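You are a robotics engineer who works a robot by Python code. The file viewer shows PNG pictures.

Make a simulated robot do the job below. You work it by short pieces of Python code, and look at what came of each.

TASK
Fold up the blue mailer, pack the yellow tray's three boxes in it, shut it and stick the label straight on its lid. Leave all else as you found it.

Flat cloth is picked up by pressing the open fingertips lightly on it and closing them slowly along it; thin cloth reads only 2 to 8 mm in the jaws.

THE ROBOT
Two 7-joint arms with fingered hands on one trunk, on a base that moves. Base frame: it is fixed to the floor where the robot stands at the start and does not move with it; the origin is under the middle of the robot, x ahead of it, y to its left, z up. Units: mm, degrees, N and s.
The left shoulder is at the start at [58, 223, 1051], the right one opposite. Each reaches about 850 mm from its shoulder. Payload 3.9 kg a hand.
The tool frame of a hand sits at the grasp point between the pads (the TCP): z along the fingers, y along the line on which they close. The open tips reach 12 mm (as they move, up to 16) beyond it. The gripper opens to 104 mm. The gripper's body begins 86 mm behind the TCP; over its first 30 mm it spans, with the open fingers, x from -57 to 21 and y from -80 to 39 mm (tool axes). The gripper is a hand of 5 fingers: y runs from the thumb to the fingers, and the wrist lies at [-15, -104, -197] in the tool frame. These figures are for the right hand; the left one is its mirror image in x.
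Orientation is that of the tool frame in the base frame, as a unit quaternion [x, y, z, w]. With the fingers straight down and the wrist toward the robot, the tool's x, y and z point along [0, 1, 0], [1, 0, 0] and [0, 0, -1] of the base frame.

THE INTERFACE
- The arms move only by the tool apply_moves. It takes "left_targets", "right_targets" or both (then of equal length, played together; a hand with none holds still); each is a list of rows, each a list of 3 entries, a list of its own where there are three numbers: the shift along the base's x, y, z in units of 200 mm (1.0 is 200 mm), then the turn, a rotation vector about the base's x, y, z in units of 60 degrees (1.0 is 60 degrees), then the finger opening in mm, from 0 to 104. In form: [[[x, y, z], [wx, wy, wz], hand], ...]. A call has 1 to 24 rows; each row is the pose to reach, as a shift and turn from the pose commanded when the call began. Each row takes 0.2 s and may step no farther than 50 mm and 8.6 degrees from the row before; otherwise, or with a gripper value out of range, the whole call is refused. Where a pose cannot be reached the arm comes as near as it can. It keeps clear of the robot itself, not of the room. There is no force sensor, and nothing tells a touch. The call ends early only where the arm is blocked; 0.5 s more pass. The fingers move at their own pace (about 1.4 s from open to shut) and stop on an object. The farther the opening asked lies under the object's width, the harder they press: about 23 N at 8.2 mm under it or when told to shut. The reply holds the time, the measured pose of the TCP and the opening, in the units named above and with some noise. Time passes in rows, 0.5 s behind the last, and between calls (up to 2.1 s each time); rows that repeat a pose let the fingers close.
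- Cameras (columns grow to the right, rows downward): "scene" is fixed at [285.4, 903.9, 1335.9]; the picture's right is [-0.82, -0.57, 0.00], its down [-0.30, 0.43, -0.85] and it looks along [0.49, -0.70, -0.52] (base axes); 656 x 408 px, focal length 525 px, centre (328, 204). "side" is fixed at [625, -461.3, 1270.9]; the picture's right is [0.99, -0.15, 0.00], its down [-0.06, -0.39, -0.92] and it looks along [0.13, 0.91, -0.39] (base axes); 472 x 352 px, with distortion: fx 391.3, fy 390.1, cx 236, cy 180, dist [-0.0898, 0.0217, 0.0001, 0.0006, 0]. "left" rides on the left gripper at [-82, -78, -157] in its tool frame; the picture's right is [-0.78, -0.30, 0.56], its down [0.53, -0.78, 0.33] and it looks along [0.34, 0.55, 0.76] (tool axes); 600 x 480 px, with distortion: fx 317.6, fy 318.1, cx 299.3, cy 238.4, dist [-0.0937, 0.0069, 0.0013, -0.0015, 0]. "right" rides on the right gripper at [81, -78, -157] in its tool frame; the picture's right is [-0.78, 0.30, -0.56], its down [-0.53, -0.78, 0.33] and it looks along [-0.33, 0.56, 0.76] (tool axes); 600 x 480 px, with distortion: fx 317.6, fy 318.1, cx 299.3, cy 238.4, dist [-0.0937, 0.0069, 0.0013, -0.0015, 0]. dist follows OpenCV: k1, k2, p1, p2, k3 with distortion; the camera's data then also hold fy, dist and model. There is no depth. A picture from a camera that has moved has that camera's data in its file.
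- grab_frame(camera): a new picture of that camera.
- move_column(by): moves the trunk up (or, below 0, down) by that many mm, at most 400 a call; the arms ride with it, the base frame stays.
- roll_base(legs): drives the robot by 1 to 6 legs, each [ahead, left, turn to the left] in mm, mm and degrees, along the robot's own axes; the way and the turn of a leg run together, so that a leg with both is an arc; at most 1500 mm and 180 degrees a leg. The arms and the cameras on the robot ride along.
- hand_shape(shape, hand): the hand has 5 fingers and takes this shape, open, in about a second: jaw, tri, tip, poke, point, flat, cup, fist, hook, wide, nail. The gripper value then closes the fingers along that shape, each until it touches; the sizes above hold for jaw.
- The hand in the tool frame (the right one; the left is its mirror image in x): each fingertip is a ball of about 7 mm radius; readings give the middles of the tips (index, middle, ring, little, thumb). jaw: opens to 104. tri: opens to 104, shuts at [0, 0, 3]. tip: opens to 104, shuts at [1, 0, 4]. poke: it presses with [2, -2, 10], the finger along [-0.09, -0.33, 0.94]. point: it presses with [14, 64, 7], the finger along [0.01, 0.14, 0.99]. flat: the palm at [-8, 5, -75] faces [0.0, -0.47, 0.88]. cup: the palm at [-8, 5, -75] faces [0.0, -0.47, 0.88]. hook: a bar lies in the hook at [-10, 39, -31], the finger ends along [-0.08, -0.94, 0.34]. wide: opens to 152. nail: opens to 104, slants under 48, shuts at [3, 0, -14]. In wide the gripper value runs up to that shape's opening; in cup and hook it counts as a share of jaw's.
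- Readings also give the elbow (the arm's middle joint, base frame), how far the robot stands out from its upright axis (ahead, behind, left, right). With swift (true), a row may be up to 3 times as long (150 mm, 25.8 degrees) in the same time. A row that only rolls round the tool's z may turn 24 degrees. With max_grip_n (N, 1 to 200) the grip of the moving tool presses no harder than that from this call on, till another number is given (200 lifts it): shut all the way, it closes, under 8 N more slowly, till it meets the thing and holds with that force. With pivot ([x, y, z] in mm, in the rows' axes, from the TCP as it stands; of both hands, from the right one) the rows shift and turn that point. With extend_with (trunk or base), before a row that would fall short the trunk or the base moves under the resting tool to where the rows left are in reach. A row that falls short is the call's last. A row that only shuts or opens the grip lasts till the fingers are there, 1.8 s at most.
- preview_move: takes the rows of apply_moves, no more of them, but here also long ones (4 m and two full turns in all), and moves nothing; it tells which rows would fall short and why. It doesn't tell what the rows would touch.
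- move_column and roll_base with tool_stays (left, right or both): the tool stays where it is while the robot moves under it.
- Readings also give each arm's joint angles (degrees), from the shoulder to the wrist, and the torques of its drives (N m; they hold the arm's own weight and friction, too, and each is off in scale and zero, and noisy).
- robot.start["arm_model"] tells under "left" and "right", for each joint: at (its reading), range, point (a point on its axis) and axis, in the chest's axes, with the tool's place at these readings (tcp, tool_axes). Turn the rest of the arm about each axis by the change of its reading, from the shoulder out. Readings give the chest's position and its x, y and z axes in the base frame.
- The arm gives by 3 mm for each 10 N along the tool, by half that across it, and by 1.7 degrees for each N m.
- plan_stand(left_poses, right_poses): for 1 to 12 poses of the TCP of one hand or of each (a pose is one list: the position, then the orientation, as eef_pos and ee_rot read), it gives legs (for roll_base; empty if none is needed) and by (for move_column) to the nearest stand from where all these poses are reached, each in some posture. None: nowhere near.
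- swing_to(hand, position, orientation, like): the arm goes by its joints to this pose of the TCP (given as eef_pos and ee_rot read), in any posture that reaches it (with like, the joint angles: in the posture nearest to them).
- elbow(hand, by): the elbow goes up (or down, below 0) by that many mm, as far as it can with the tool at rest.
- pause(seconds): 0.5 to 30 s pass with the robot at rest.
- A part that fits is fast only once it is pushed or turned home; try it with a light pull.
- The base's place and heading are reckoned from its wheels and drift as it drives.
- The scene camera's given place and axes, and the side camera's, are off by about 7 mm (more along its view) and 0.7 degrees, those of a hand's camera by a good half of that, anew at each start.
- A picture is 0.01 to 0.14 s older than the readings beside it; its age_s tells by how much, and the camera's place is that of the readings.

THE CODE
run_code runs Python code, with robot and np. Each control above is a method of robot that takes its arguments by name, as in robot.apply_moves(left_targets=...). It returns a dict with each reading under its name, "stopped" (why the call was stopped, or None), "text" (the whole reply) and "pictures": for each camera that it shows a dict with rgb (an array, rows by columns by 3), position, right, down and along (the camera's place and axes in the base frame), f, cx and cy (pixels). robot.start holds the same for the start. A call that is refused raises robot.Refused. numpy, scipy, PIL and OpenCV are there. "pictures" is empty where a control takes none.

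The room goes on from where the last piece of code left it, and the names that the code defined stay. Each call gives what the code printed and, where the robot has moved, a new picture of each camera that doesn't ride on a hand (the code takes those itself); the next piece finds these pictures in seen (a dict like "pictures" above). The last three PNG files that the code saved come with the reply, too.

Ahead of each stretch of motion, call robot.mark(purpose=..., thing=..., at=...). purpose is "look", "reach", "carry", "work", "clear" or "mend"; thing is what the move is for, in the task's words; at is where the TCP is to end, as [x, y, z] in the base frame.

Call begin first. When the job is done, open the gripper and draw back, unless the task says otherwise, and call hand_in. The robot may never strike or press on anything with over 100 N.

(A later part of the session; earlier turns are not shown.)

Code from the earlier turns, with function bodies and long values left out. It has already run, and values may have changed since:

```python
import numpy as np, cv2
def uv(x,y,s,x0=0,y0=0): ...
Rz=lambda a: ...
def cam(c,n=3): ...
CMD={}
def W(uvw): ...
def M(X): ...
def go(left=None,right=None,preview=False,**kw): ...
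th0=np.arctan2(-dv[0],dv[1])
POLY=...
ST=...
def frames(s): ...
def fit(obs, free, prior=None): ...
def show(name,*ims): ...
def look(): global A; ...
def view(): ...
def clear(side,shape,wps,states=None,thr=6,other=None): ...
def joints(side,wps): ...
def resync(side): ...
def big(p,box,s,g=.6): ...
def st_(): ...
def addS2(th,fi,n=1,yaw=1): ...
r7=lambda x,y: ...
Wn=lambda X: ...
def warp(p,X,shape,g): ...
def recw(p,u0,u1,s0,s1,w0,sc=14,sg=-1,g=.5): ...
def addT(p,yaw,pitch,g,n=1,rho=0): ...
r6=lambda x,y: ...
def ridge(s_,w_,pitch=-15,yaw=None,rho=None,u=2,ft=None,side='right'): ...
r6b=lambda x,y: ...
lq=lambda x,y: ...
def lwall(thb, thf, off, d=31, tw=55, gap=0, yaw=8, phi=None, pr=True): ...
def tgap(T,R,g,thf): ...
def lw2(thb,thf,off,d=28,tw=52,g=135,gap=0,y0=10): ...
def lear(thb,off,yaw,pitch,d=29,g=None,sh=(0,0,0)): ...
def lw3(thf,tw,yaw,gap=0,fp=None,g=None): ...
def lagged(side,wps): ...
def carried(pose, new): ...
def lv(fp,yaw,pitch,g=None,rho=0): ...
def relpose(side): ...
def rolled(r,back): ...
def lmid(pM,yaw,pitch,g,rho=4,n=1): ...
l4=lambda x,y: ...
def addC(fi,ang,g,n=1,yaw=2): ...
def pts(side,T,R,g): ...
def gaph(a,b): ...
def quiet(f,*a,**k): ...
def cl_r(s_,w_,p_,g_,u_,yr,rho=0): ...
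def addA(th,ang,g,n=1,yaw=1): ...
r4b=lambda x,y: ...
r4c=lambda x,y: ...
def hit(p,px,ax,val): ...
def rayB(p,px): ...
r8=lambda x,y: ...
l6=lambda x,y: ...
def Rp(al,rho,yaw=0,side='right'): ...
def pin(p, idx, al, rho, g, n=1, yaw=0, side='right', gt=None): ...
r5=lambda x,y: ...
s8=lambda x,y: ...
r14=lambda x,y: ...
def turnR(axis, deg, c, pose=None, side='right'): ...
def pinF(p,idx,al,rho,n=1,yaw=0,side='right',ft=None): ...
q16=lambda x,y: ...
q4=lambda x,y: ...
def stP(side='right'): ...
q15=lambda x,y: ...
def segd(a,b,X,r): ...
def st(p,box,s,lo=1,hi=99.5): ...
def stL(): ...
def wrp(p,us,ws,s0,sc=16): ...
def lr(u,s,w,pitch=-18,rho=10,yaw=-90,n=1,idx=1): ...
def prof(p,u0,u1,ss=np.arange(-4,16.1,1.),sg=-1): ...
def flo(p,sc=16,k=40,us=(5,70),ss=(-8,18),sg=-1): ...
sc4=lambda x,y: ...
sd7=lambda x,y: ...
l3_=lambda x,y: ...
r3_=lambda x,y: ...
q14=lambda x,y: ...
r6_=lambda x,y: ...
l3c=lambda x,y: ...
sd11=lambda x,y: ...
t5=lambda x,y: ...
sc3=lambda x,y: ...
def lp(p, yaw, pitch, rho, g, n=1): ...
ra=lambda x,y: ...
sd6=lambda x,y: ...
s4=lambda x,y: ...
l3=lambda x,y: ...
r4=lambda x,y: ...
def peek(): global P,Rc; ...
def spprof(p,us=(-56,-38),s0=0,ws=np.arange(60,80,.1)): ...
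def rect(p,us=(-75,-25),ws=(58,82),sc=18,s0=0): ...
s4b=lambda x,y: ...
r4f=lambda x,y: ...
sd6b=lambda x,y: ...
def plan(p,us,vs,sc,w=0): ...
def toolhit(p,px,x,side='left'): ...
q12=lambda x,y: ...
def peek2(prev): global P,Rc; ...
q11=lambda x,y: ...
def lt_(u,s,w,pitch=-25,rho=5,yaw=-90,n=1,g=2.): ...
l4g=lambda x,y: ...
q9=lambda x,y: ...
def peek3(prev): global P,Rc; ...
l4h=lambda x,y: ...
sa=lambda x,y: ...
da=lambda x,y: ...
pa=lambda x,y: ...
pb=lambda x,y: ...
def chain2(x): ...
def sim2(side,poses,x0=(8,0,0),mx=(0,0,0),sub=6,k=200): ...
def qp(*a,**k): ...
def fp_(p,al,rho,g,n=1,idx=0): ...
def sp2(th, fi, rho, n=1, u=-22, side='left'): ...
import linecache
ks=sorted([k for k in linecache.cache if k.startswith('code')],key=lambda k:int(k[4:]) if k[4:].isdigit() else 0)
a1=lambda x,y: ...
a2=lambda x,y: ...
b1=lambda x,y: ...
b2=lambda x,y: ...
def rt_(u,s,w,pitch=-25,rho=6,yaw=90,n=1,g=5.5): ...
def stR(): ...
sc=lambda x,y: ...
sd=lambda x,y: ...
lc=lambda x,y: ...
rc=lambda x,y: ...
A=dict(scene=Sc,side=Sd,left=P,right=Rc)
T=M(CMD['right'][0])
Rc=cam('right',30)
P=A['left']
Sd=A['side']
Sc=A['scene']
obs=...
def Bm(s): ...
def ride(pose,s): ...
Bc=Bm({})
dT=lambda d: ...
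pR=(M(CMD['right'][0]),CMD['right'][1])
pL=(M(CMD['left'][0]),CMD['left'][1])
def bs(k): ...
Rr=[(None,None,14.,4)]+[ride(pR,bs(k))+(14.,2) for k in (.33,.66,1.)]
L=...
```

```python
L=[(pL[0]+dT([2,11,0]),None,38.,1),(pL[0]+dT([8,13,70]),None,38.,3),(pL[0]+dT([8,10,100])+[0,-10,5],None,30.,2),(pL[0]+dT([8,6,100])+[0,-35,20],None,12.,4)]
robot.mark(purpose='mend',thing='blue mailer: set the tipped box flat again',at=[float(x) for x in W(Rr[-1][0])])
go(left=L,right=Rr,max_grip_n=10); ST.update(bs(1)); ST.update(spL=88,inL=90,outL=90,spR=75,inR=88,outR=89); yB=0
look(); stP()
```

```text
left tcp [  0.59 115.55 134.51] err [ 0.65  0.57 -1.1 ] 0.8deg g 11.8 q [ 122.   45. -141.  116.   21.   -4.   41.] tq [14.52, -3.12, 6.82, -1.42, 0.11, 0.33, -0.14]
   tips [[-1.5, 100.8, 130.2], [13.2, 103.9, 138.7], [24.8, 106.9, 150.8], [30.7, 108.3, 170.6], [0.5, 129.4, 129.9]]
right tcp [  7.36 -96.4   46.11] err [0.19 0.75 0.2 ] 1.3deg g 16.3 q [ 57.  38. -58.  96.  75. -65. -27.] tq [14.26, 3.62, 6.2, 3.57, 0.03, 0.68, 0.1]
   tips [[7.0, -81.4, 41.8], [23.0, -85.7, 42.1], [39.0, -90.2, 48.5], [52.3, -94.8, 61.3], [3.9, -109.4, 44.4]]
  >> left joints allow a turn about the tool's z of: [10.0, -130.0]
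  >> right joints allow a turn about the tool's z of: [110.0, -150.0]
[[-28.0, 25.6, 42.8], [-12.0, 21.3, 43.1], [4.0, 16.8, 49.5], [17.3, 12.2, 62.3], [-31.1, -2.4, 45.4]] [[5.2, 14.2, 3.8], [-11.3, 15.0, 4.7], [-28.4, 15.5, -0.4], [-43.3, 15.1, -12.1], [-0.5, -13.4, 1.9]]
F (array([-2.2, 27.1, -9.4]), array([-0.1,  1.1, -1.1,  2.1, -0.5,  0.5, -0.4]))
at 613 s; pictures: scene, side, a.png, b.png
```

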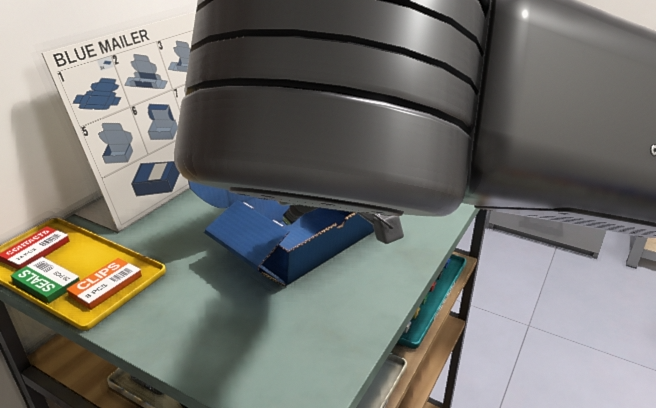

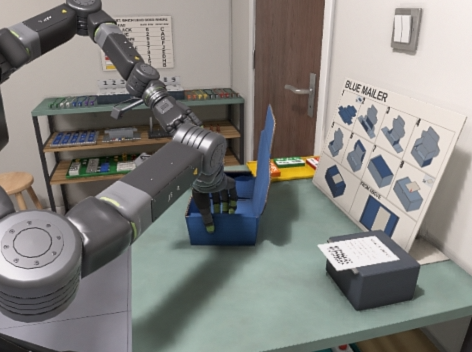

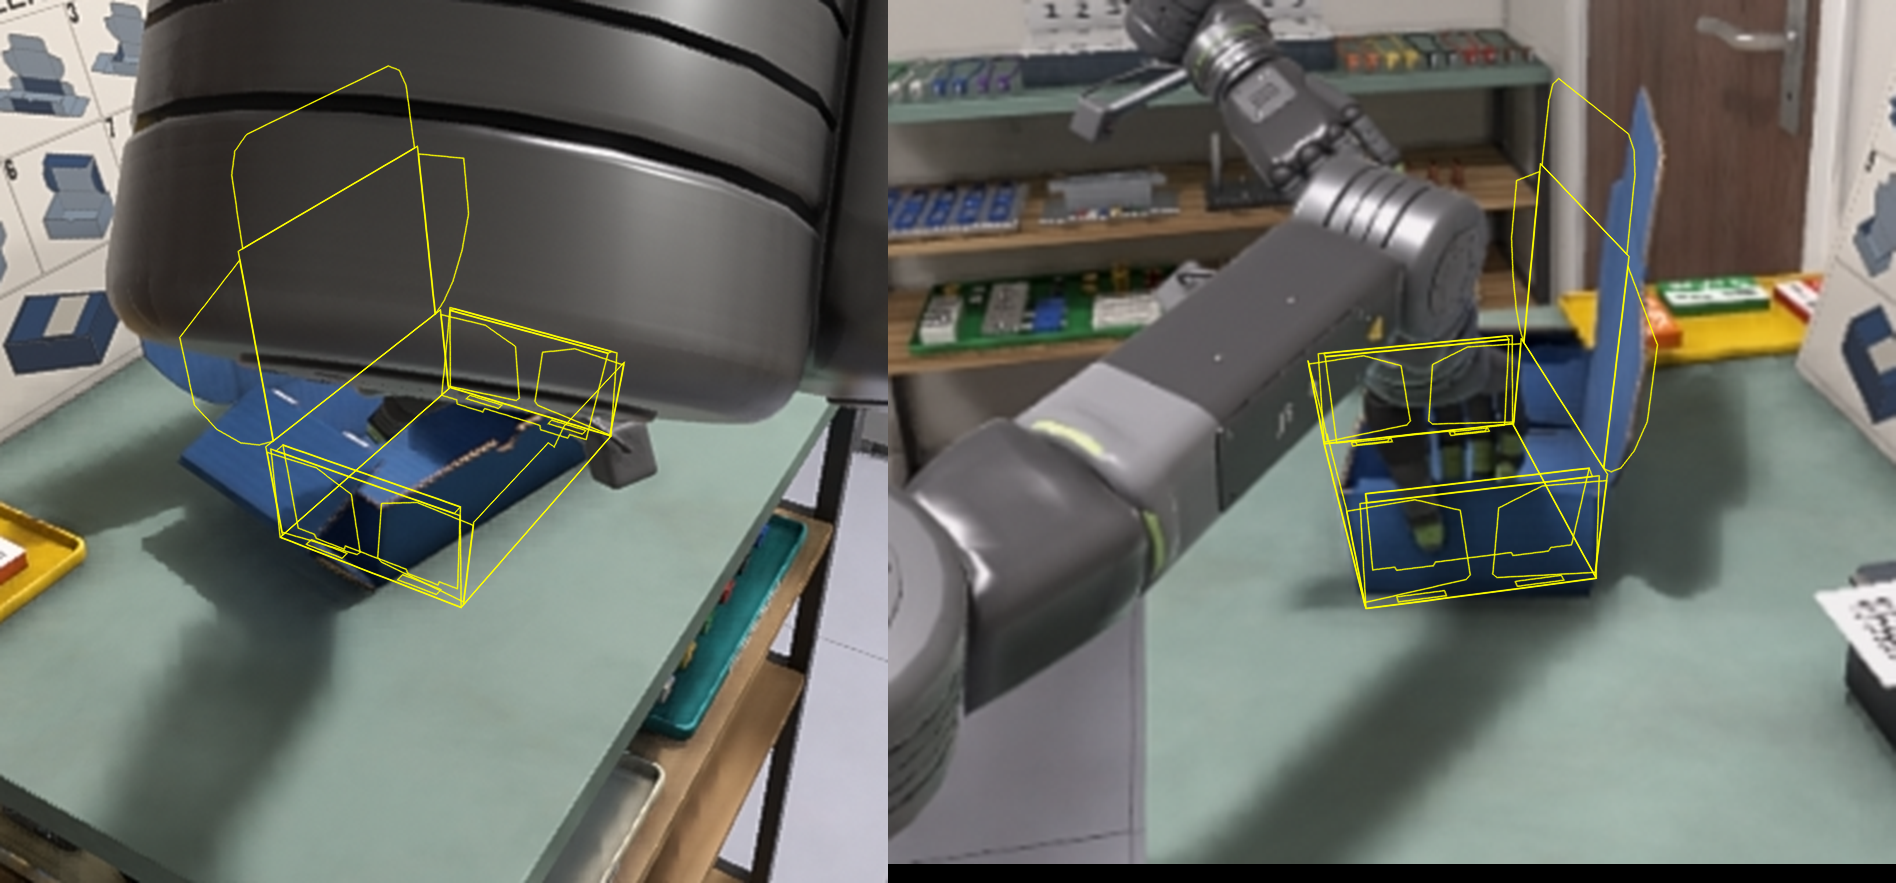

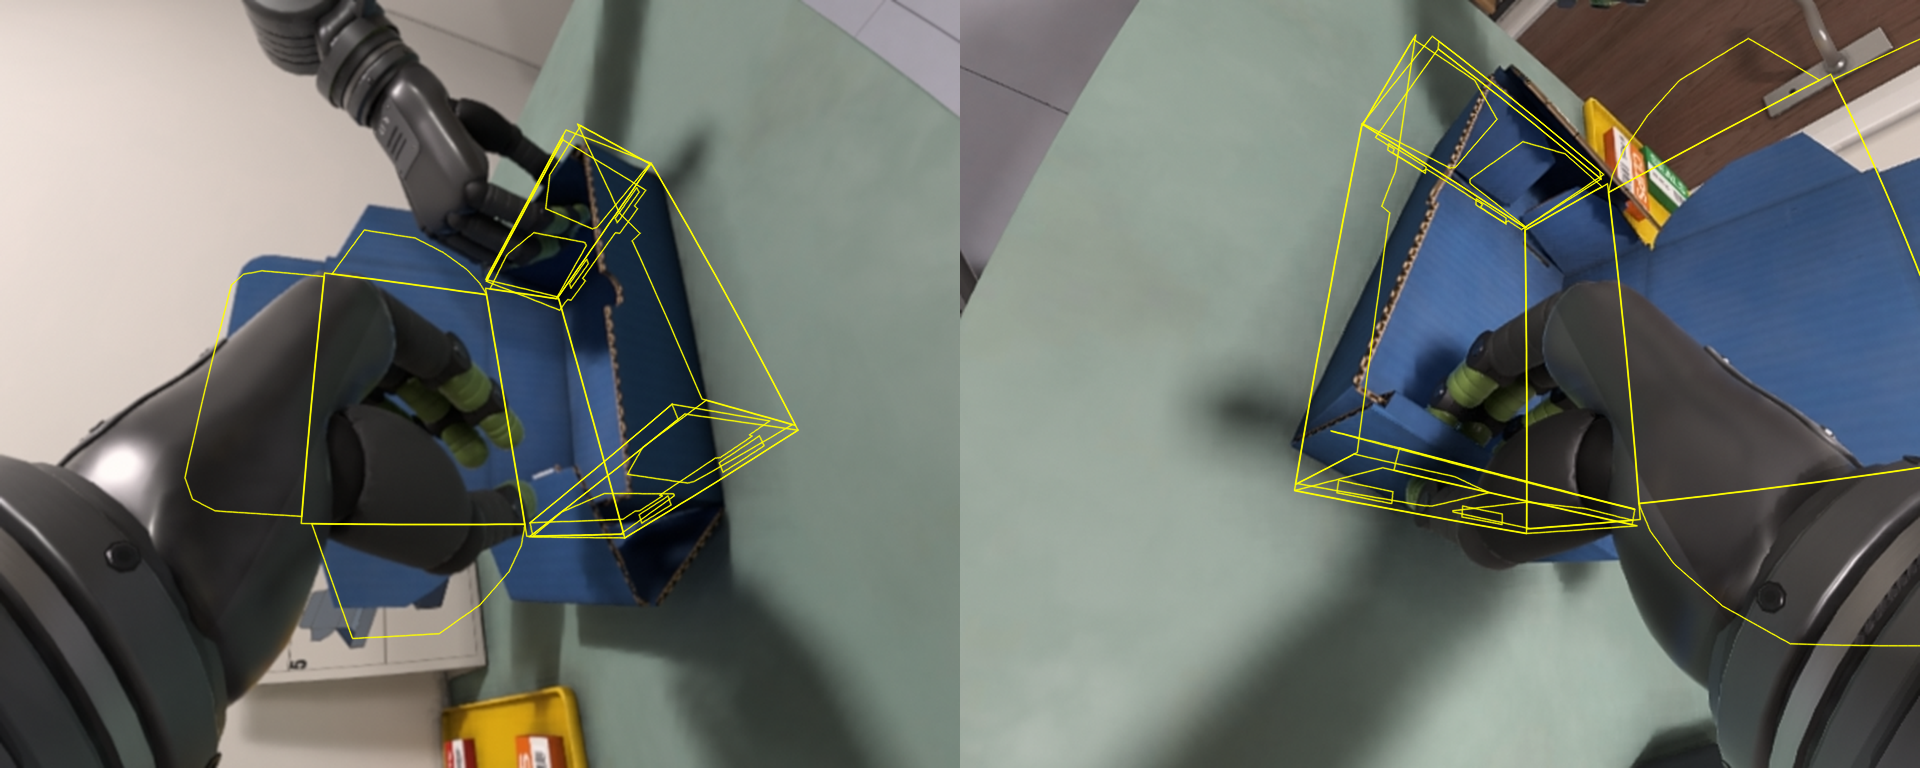

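```python
ims=[]
for nm in ('R3_','R4_','R5_','R6_','R7_'):
    p=globals()[nm]; ims.append(big(p,(320,205,375,285),7,g=.35))
show('a.png',*ims)
print({k:np.round(v,1).tolist() for k,v in POLY.items() if k in('earLF','earLB','outL','spL','inL','slotLF','slotLB')})
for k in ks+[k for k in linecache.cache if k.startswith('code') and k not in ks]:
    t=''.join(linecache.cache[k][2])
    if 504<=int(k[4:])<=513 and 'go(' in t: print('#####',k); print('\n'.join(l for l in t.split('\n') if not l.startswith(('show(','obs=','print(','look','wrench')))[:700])
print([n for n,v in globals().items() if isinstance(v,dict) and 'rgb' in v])
```

```text
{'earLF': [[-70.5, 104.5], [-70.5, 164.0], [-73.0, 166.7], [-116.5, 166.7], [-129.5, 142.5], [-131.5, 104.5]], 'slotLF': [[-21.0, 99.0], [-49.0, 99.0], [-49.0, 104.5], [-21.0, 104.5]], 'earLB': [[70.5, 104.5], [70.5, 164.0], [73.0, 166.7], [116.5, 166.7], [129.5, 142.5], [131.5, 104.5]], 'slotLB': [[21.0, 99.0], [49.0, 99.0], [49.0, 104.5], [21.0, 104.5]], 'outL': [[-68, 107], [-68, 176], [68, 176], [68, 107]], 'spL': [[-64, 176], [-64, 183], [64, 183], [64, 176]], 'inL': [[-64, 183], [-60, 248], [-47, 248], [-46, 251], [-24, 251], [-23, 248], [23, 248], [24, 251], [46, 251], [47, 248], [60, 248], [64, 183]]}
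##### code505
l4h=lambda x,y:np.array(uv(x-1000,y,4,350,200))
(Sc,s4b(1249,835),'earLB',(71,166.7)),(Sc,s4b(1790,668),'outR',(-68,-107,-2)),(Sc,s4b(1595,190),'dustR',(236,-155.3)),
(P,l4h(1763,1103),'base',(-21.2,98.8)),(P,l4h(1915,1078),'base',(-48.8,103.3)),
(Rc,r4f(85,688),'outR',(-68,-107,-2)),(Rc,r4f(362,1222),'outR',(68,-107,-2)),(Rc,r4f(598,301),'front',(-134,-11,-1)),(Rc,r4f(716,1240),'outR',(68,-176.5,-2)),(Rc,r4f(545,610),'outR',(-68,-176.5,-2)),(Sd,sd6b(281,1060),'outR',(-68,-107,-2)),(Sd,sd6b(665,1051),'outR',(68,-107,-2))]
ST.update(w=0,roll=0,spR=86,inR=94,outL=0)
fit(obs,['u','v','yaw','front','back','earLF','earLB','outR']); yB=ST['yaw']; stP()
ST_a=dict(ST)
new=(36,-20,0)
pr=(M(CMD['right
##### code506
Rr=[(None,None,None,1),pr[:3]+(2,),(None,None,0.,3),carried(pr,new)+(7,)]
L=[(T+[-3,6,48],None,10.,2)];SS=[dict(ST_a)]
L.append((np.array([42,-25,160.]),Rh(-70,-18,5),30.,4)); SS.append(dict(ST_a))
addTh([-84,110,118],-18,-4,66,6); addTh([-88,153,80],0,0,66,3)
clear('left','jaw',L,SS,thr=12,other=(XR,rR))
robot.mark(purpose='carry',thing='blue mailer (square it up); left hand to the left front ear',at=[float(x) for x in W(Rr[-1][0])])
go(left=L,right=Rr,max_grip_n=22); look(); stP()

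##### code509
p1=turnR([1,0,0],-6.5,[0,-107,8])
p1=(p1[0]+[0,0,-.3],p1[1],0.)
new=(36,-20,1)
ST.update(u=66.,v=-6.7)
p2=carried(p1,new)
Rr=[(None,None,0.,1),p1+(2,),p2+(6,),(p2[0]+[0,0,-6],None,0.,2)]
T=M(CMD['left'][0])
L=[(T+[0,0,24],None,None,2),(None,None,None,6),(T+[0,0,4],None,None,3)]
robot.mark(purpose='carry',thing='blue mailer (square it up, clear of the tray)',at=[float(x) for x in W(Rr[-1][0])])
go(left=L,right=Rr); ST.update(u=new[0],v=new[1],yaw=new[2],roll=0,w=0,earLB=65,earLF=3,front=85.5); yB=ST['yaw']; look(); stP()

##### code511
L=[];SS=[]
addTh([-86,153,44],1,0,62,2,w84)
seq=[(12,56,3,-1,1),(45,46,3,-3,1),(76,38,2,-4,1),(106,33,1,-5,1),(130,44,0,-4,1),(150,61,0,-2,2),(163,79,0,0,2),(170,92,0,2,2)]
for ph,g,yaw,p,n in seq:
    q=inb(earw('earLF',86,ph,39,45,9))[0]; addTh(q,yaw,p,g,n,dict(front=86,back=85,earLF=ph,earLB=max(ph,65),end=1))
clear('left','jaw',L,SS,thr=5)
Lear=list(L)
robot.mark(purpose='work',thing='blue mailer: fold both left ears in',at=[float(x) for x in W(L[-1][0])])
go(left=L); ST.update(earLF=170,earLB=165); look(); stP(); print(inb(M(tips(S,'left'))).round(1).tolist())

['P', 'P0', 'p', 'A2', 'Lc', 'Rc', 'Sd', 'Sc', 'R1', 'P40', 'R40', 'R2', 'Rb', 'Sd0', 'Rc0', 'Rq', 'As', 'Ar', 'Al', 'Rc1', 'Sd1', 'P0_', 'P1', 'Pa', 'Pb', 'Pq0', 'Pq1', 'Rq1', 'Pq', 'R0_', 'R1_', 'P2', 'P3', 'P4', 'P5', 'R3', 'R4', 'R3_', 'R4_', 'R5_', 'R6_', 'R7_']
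at 613 s; pictures: a.png
```

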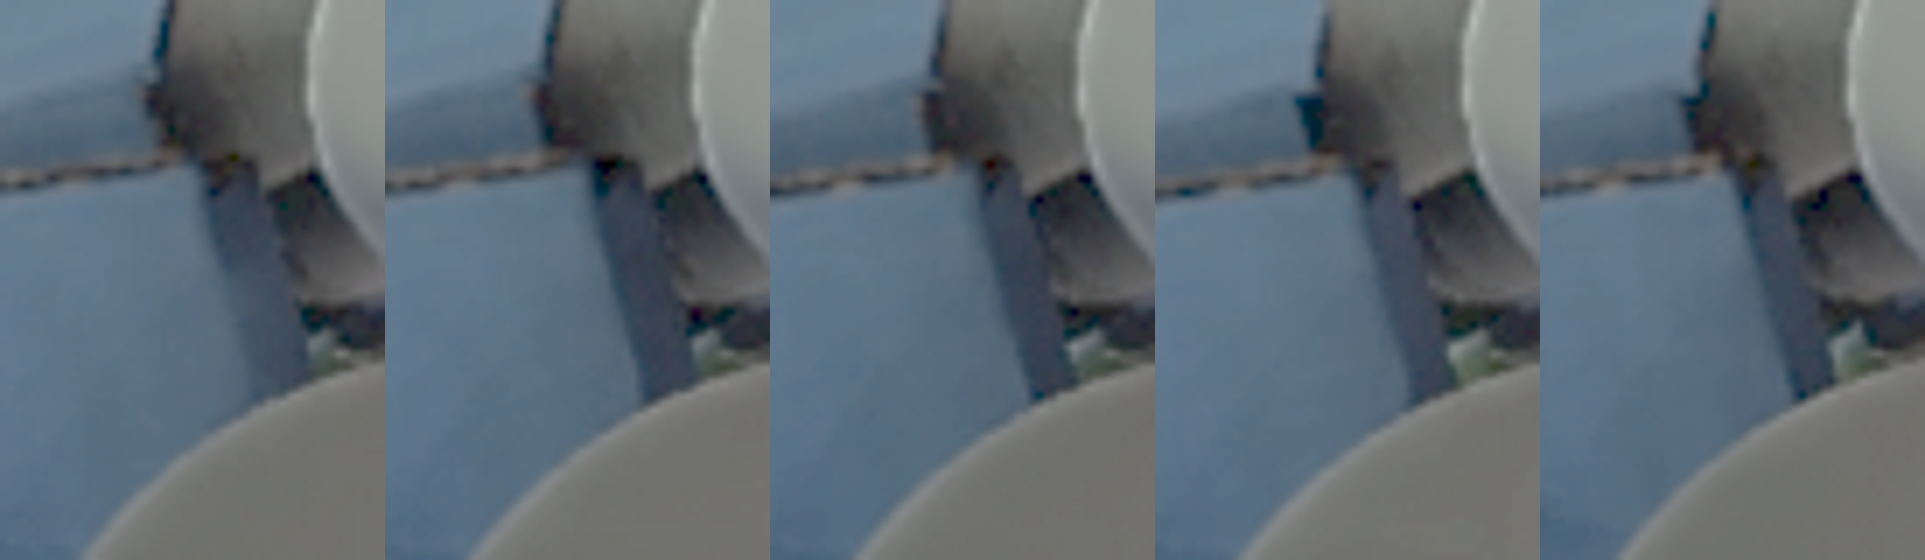

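```python
Sc,Sd,P,Rc=A['scene'],A['side'],A['left'],A['right']
show('a.png',big(Sc,(195,185,385,295),5,g=.5),big(Sd,(175,95,285,255),7,g=.6))
show('b.png',big(P,(200,70,480,400),3,g=.45),big(Rc,(190,30,560,370),3,g=.45))
```

```text
at 613 s; pictures: a.png, b.png
```

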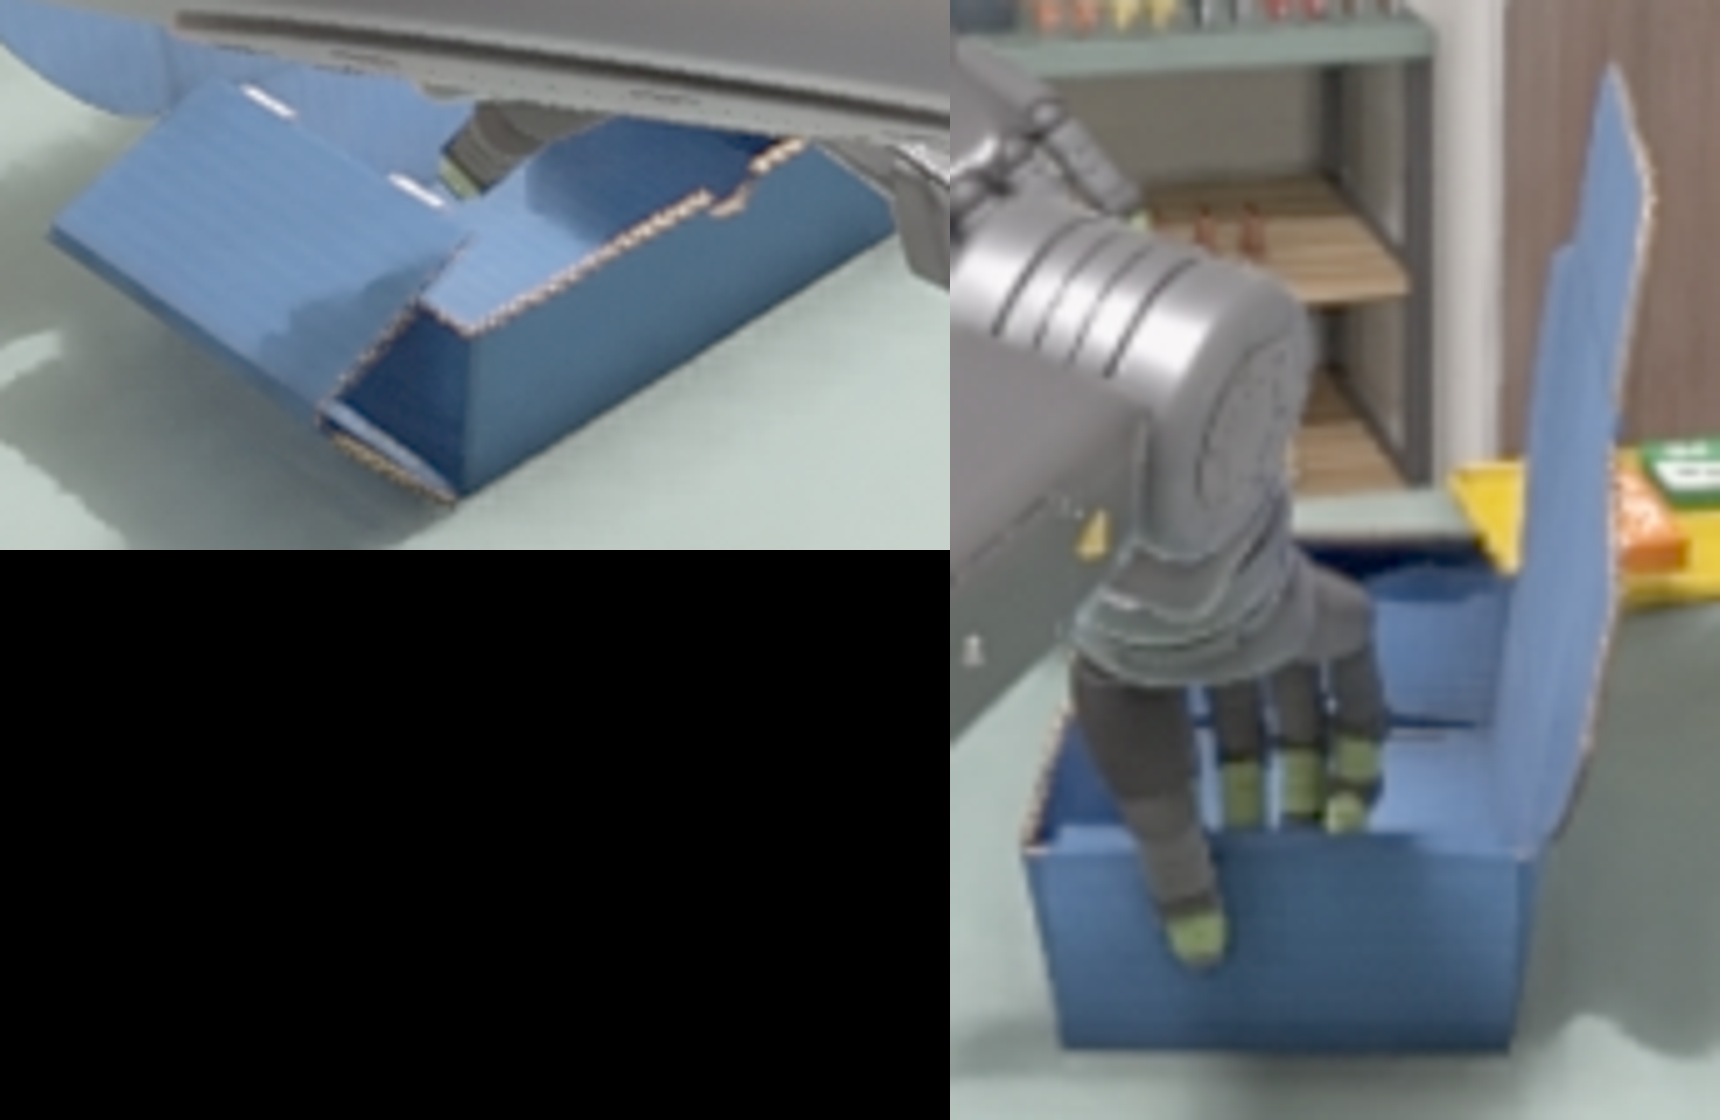

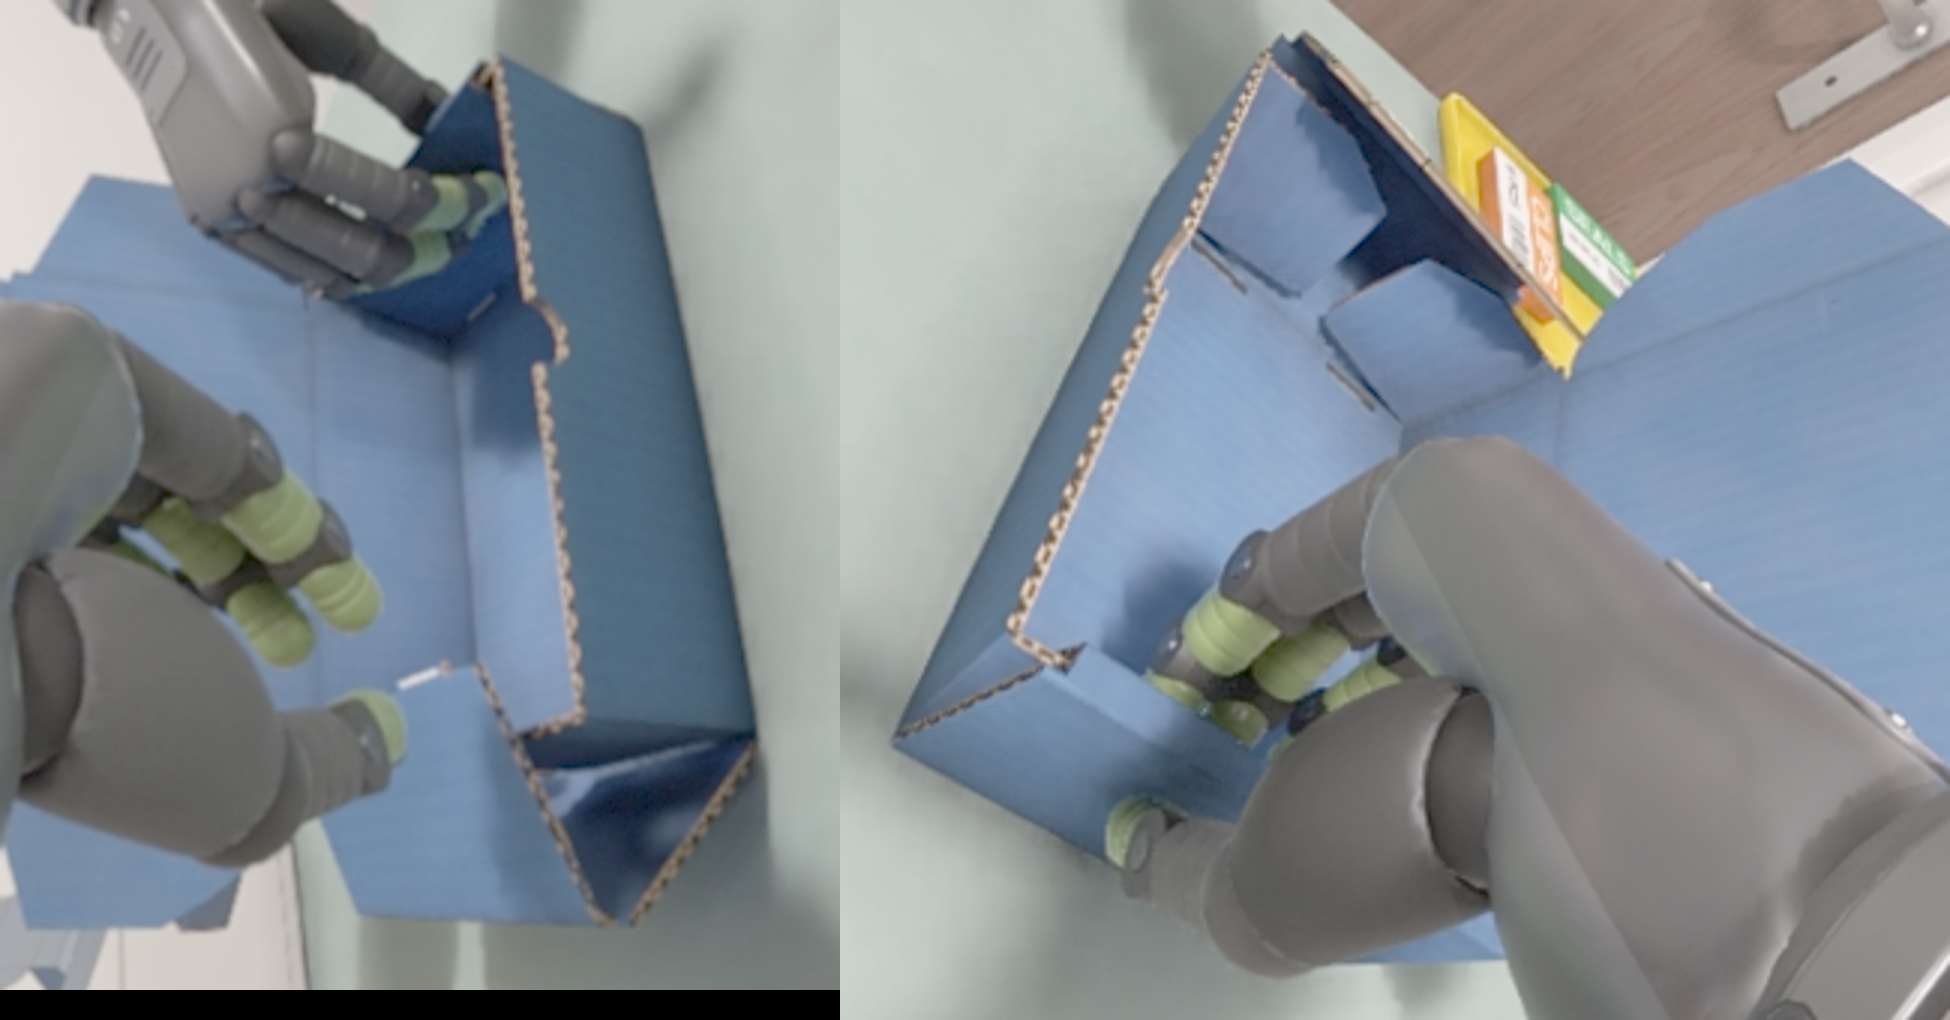

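```python
sc=lambda x,y:uv(x,y,5,195,185); sd=lambda x,y:uv(x-950,y,7,175,95); lc=lambda x,y:uv(x,y,3,200,70); rc=lambda x,y:uv(x-840,y,3,190,30)
ST.update(u=50,v=5,yaw=-13,outL=52,spL=54,inL=65,earLF=100,earLB=100)
obs=[(Sc,sc(462,500),'base',(-68,107,-2)),(Sc,sc(470,333),'front',(-134,104.5)),(Sc,sc(468,237),'inL',(-60,248,-1)),(Sc,sc(215,78),'inL',(60,248,-1)),(Sc,sc(52,222),'inL',(64,183,-2)),(Sc,sc(320,405),'inL',(-64,183,-2)),(Sc,sc(322,428),'outL',(-68,176,-1)),
(Sd,sd(1062,1050),'outR',(-68,-107,-2)),(Sd,sd(1508,1053),'outR',(68,-107,-2)),(Sd,sd(1537,860),'outR',(68,-176.5,-2)),(Sd,sd(1557,252),'dustL',(236,155.3)),
(P,lc(757,738),'base',(-68,107,-2)),(P,lc(580,720),'front',(-134,104.5)),(P,lc(498,58),'front',(-134,-104.5)),(P,lc(642,125),'base',(-68,-107,-2)),(P,lc(92,176),'dustR',(236,-155.3)),(P,lc(480,663),'inL',(-60,248,-1)),(P,lc(606,922),'inL',(-64,183,-2)),(P,lc(360,915),'inL',(64,183,-2)),
(Rc,rc(893,745),'base',(-68,-107,-2)),(Rc,rc(1013,628),'front',(-134,-104.5)),(Rc,rc(1265,55),'front',(-134,104.5)),(Rc,rc(1850,158),'dustL',(236,155.3)),(Rc,rc(1385,210),'earLF',(-116.5,166.7)),(Rc,rc(1428,260),'earLB',(116.5,166.7))]
fit(obs,['u','v','w','roll','yaw','outL','inL','front','back','earLF','earLB']); yB=ST['yaw']; view(); stP()
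```

```text
{'u': 57.9, 'v': -0.6, 'w': -0.5, 'roll': 0.0, 'yaw': -14.6, 'outL': 49.1, 'inL': 54.3, 'front': 83.1, 'back': 83.6, 'earLF': 84.9, 'earLB': 85.6} res [[-0.4, 2.7], [1.0, 0.8], [0.5, 0.0], [-0.7, 0.7], [-0.6, -0.5], [-0.4, 0.3], [0.6, 2.9], [-0.6, -0.3], [1.0, -0.2], [-2.5, -1.7], [-0.4, 0.7], [4.0, -0.7], [3.6, -2.7], [1.4, -1.9], [1.7, -0.3], [0.3, -1.9], [-0.1, 0.3], [-3.5, 0.4], [-2.1, -0.1], [2.1, -1.3], [2.9, 1.2], [1.1, 0.0], [-0.5, 0.6], [0.7, 0.1], [1.3, 0.3]]
[[-28.9, 15.9, 43.3], [-12.3, 15.8, 43.6], [4.4, 15.5, 50.0], [18.3, 14.4, 62.8], [-24.8, -11.9, 45.9]] [[5.2, 14.2, 3.8], [-11.3, 15.0, 4.7], [-28.4, 15.5, -0.4], [-43.3, 15.1, -12.1], [-0.5, -13.4, 1.9]]
F (array([-2.2, 27.1, -9.4]), array([-0.1,  1.1, -1.1,  2.1, -0.5,  0.5, -0.4]))
at 613 s; pictures: a.png, b.png
```

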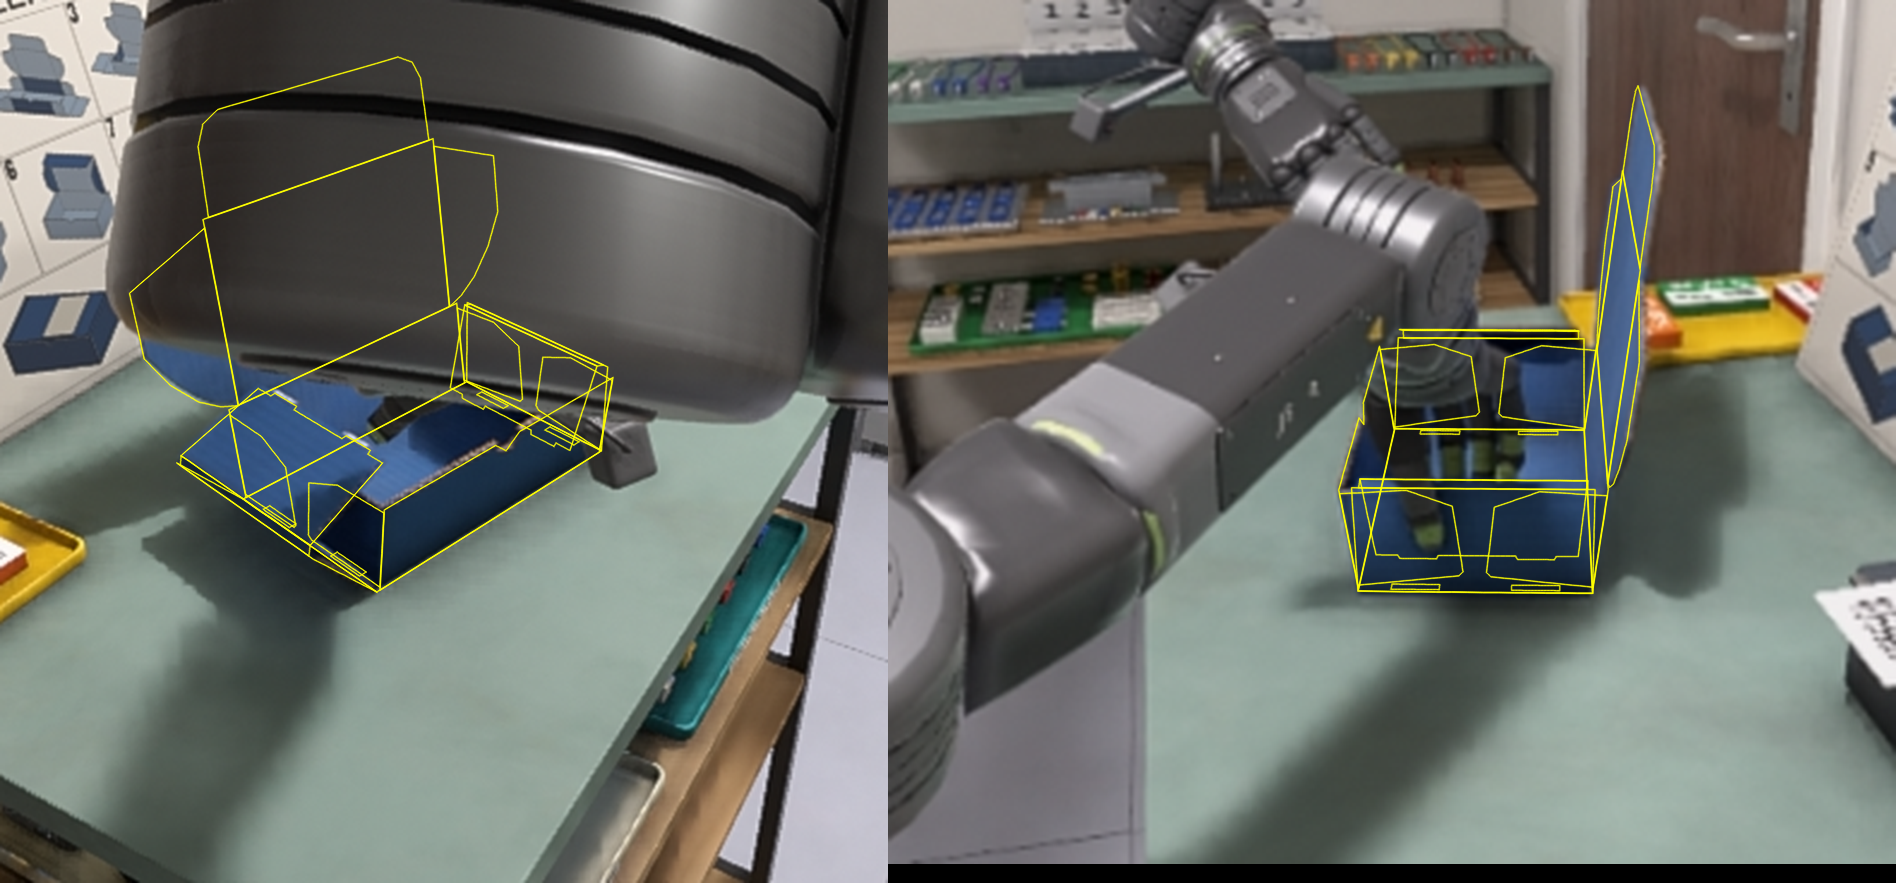

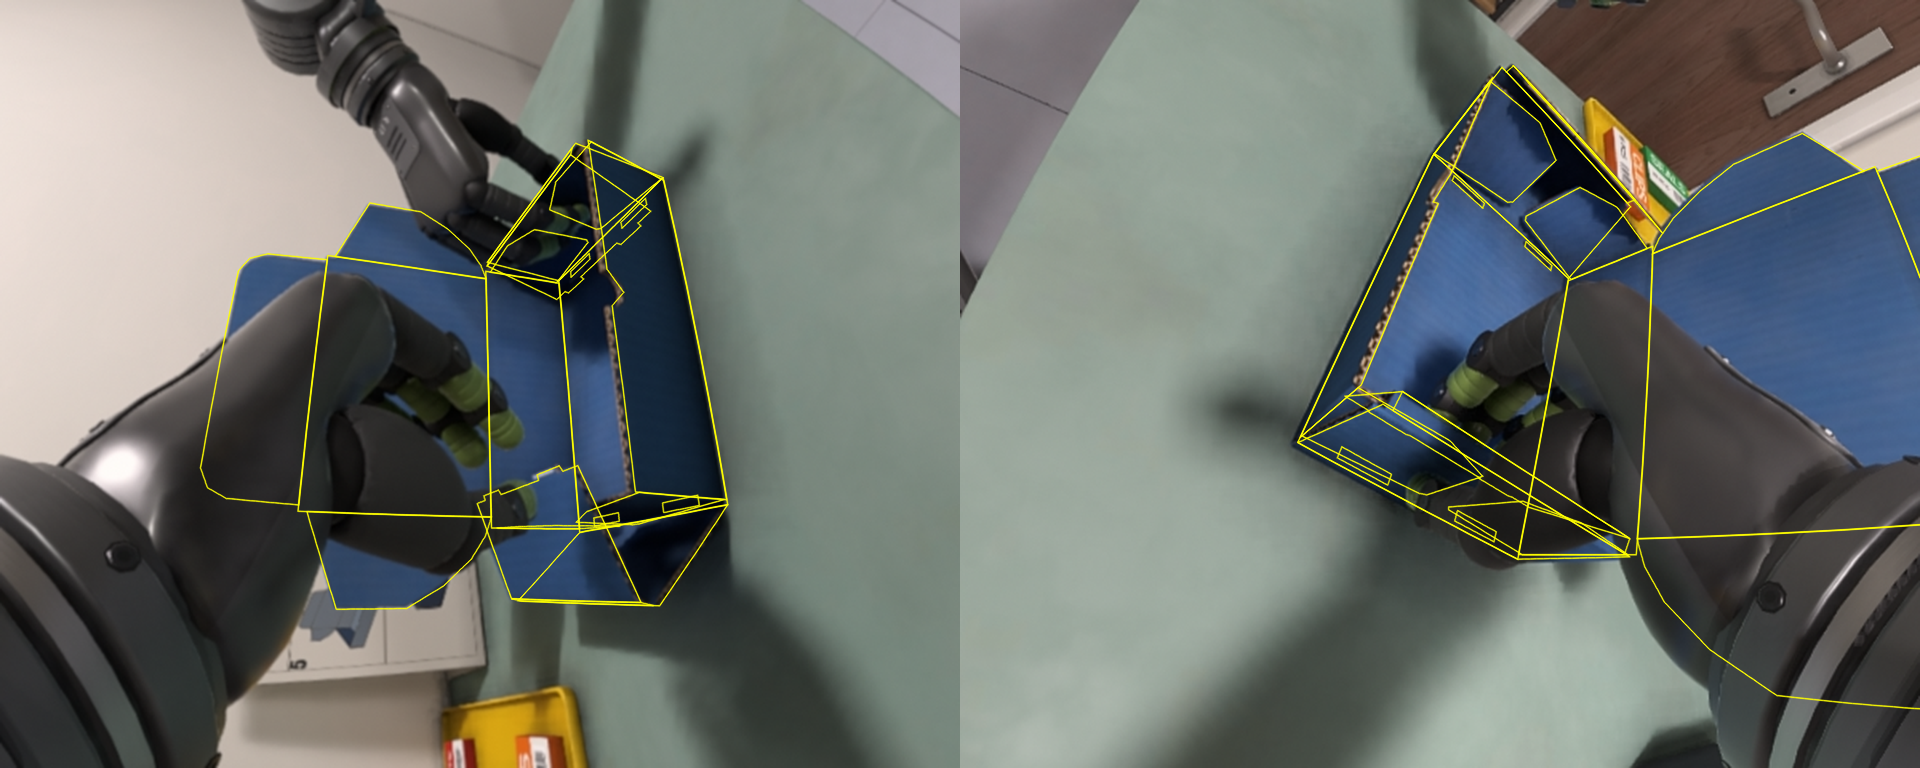

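```python
P=cam('left',40); Rc=cam('right',40)
show('a.png',big(P,(322,278,372,318),19,g=.7),big(P,(380,355,430,395),19,g=.5))
show('b.png',big(Rc,(300,100,390,180),11,g=.5),big(Rc,(335,35,425,115),11,g=.6))
show('l.png',big(P,(335,145,385,195),18,g=.35),big(Rc,(240,225,290,275),18,g=.5))
```

```text
at 613 s; pictures: a.png, b.png, l.png
```

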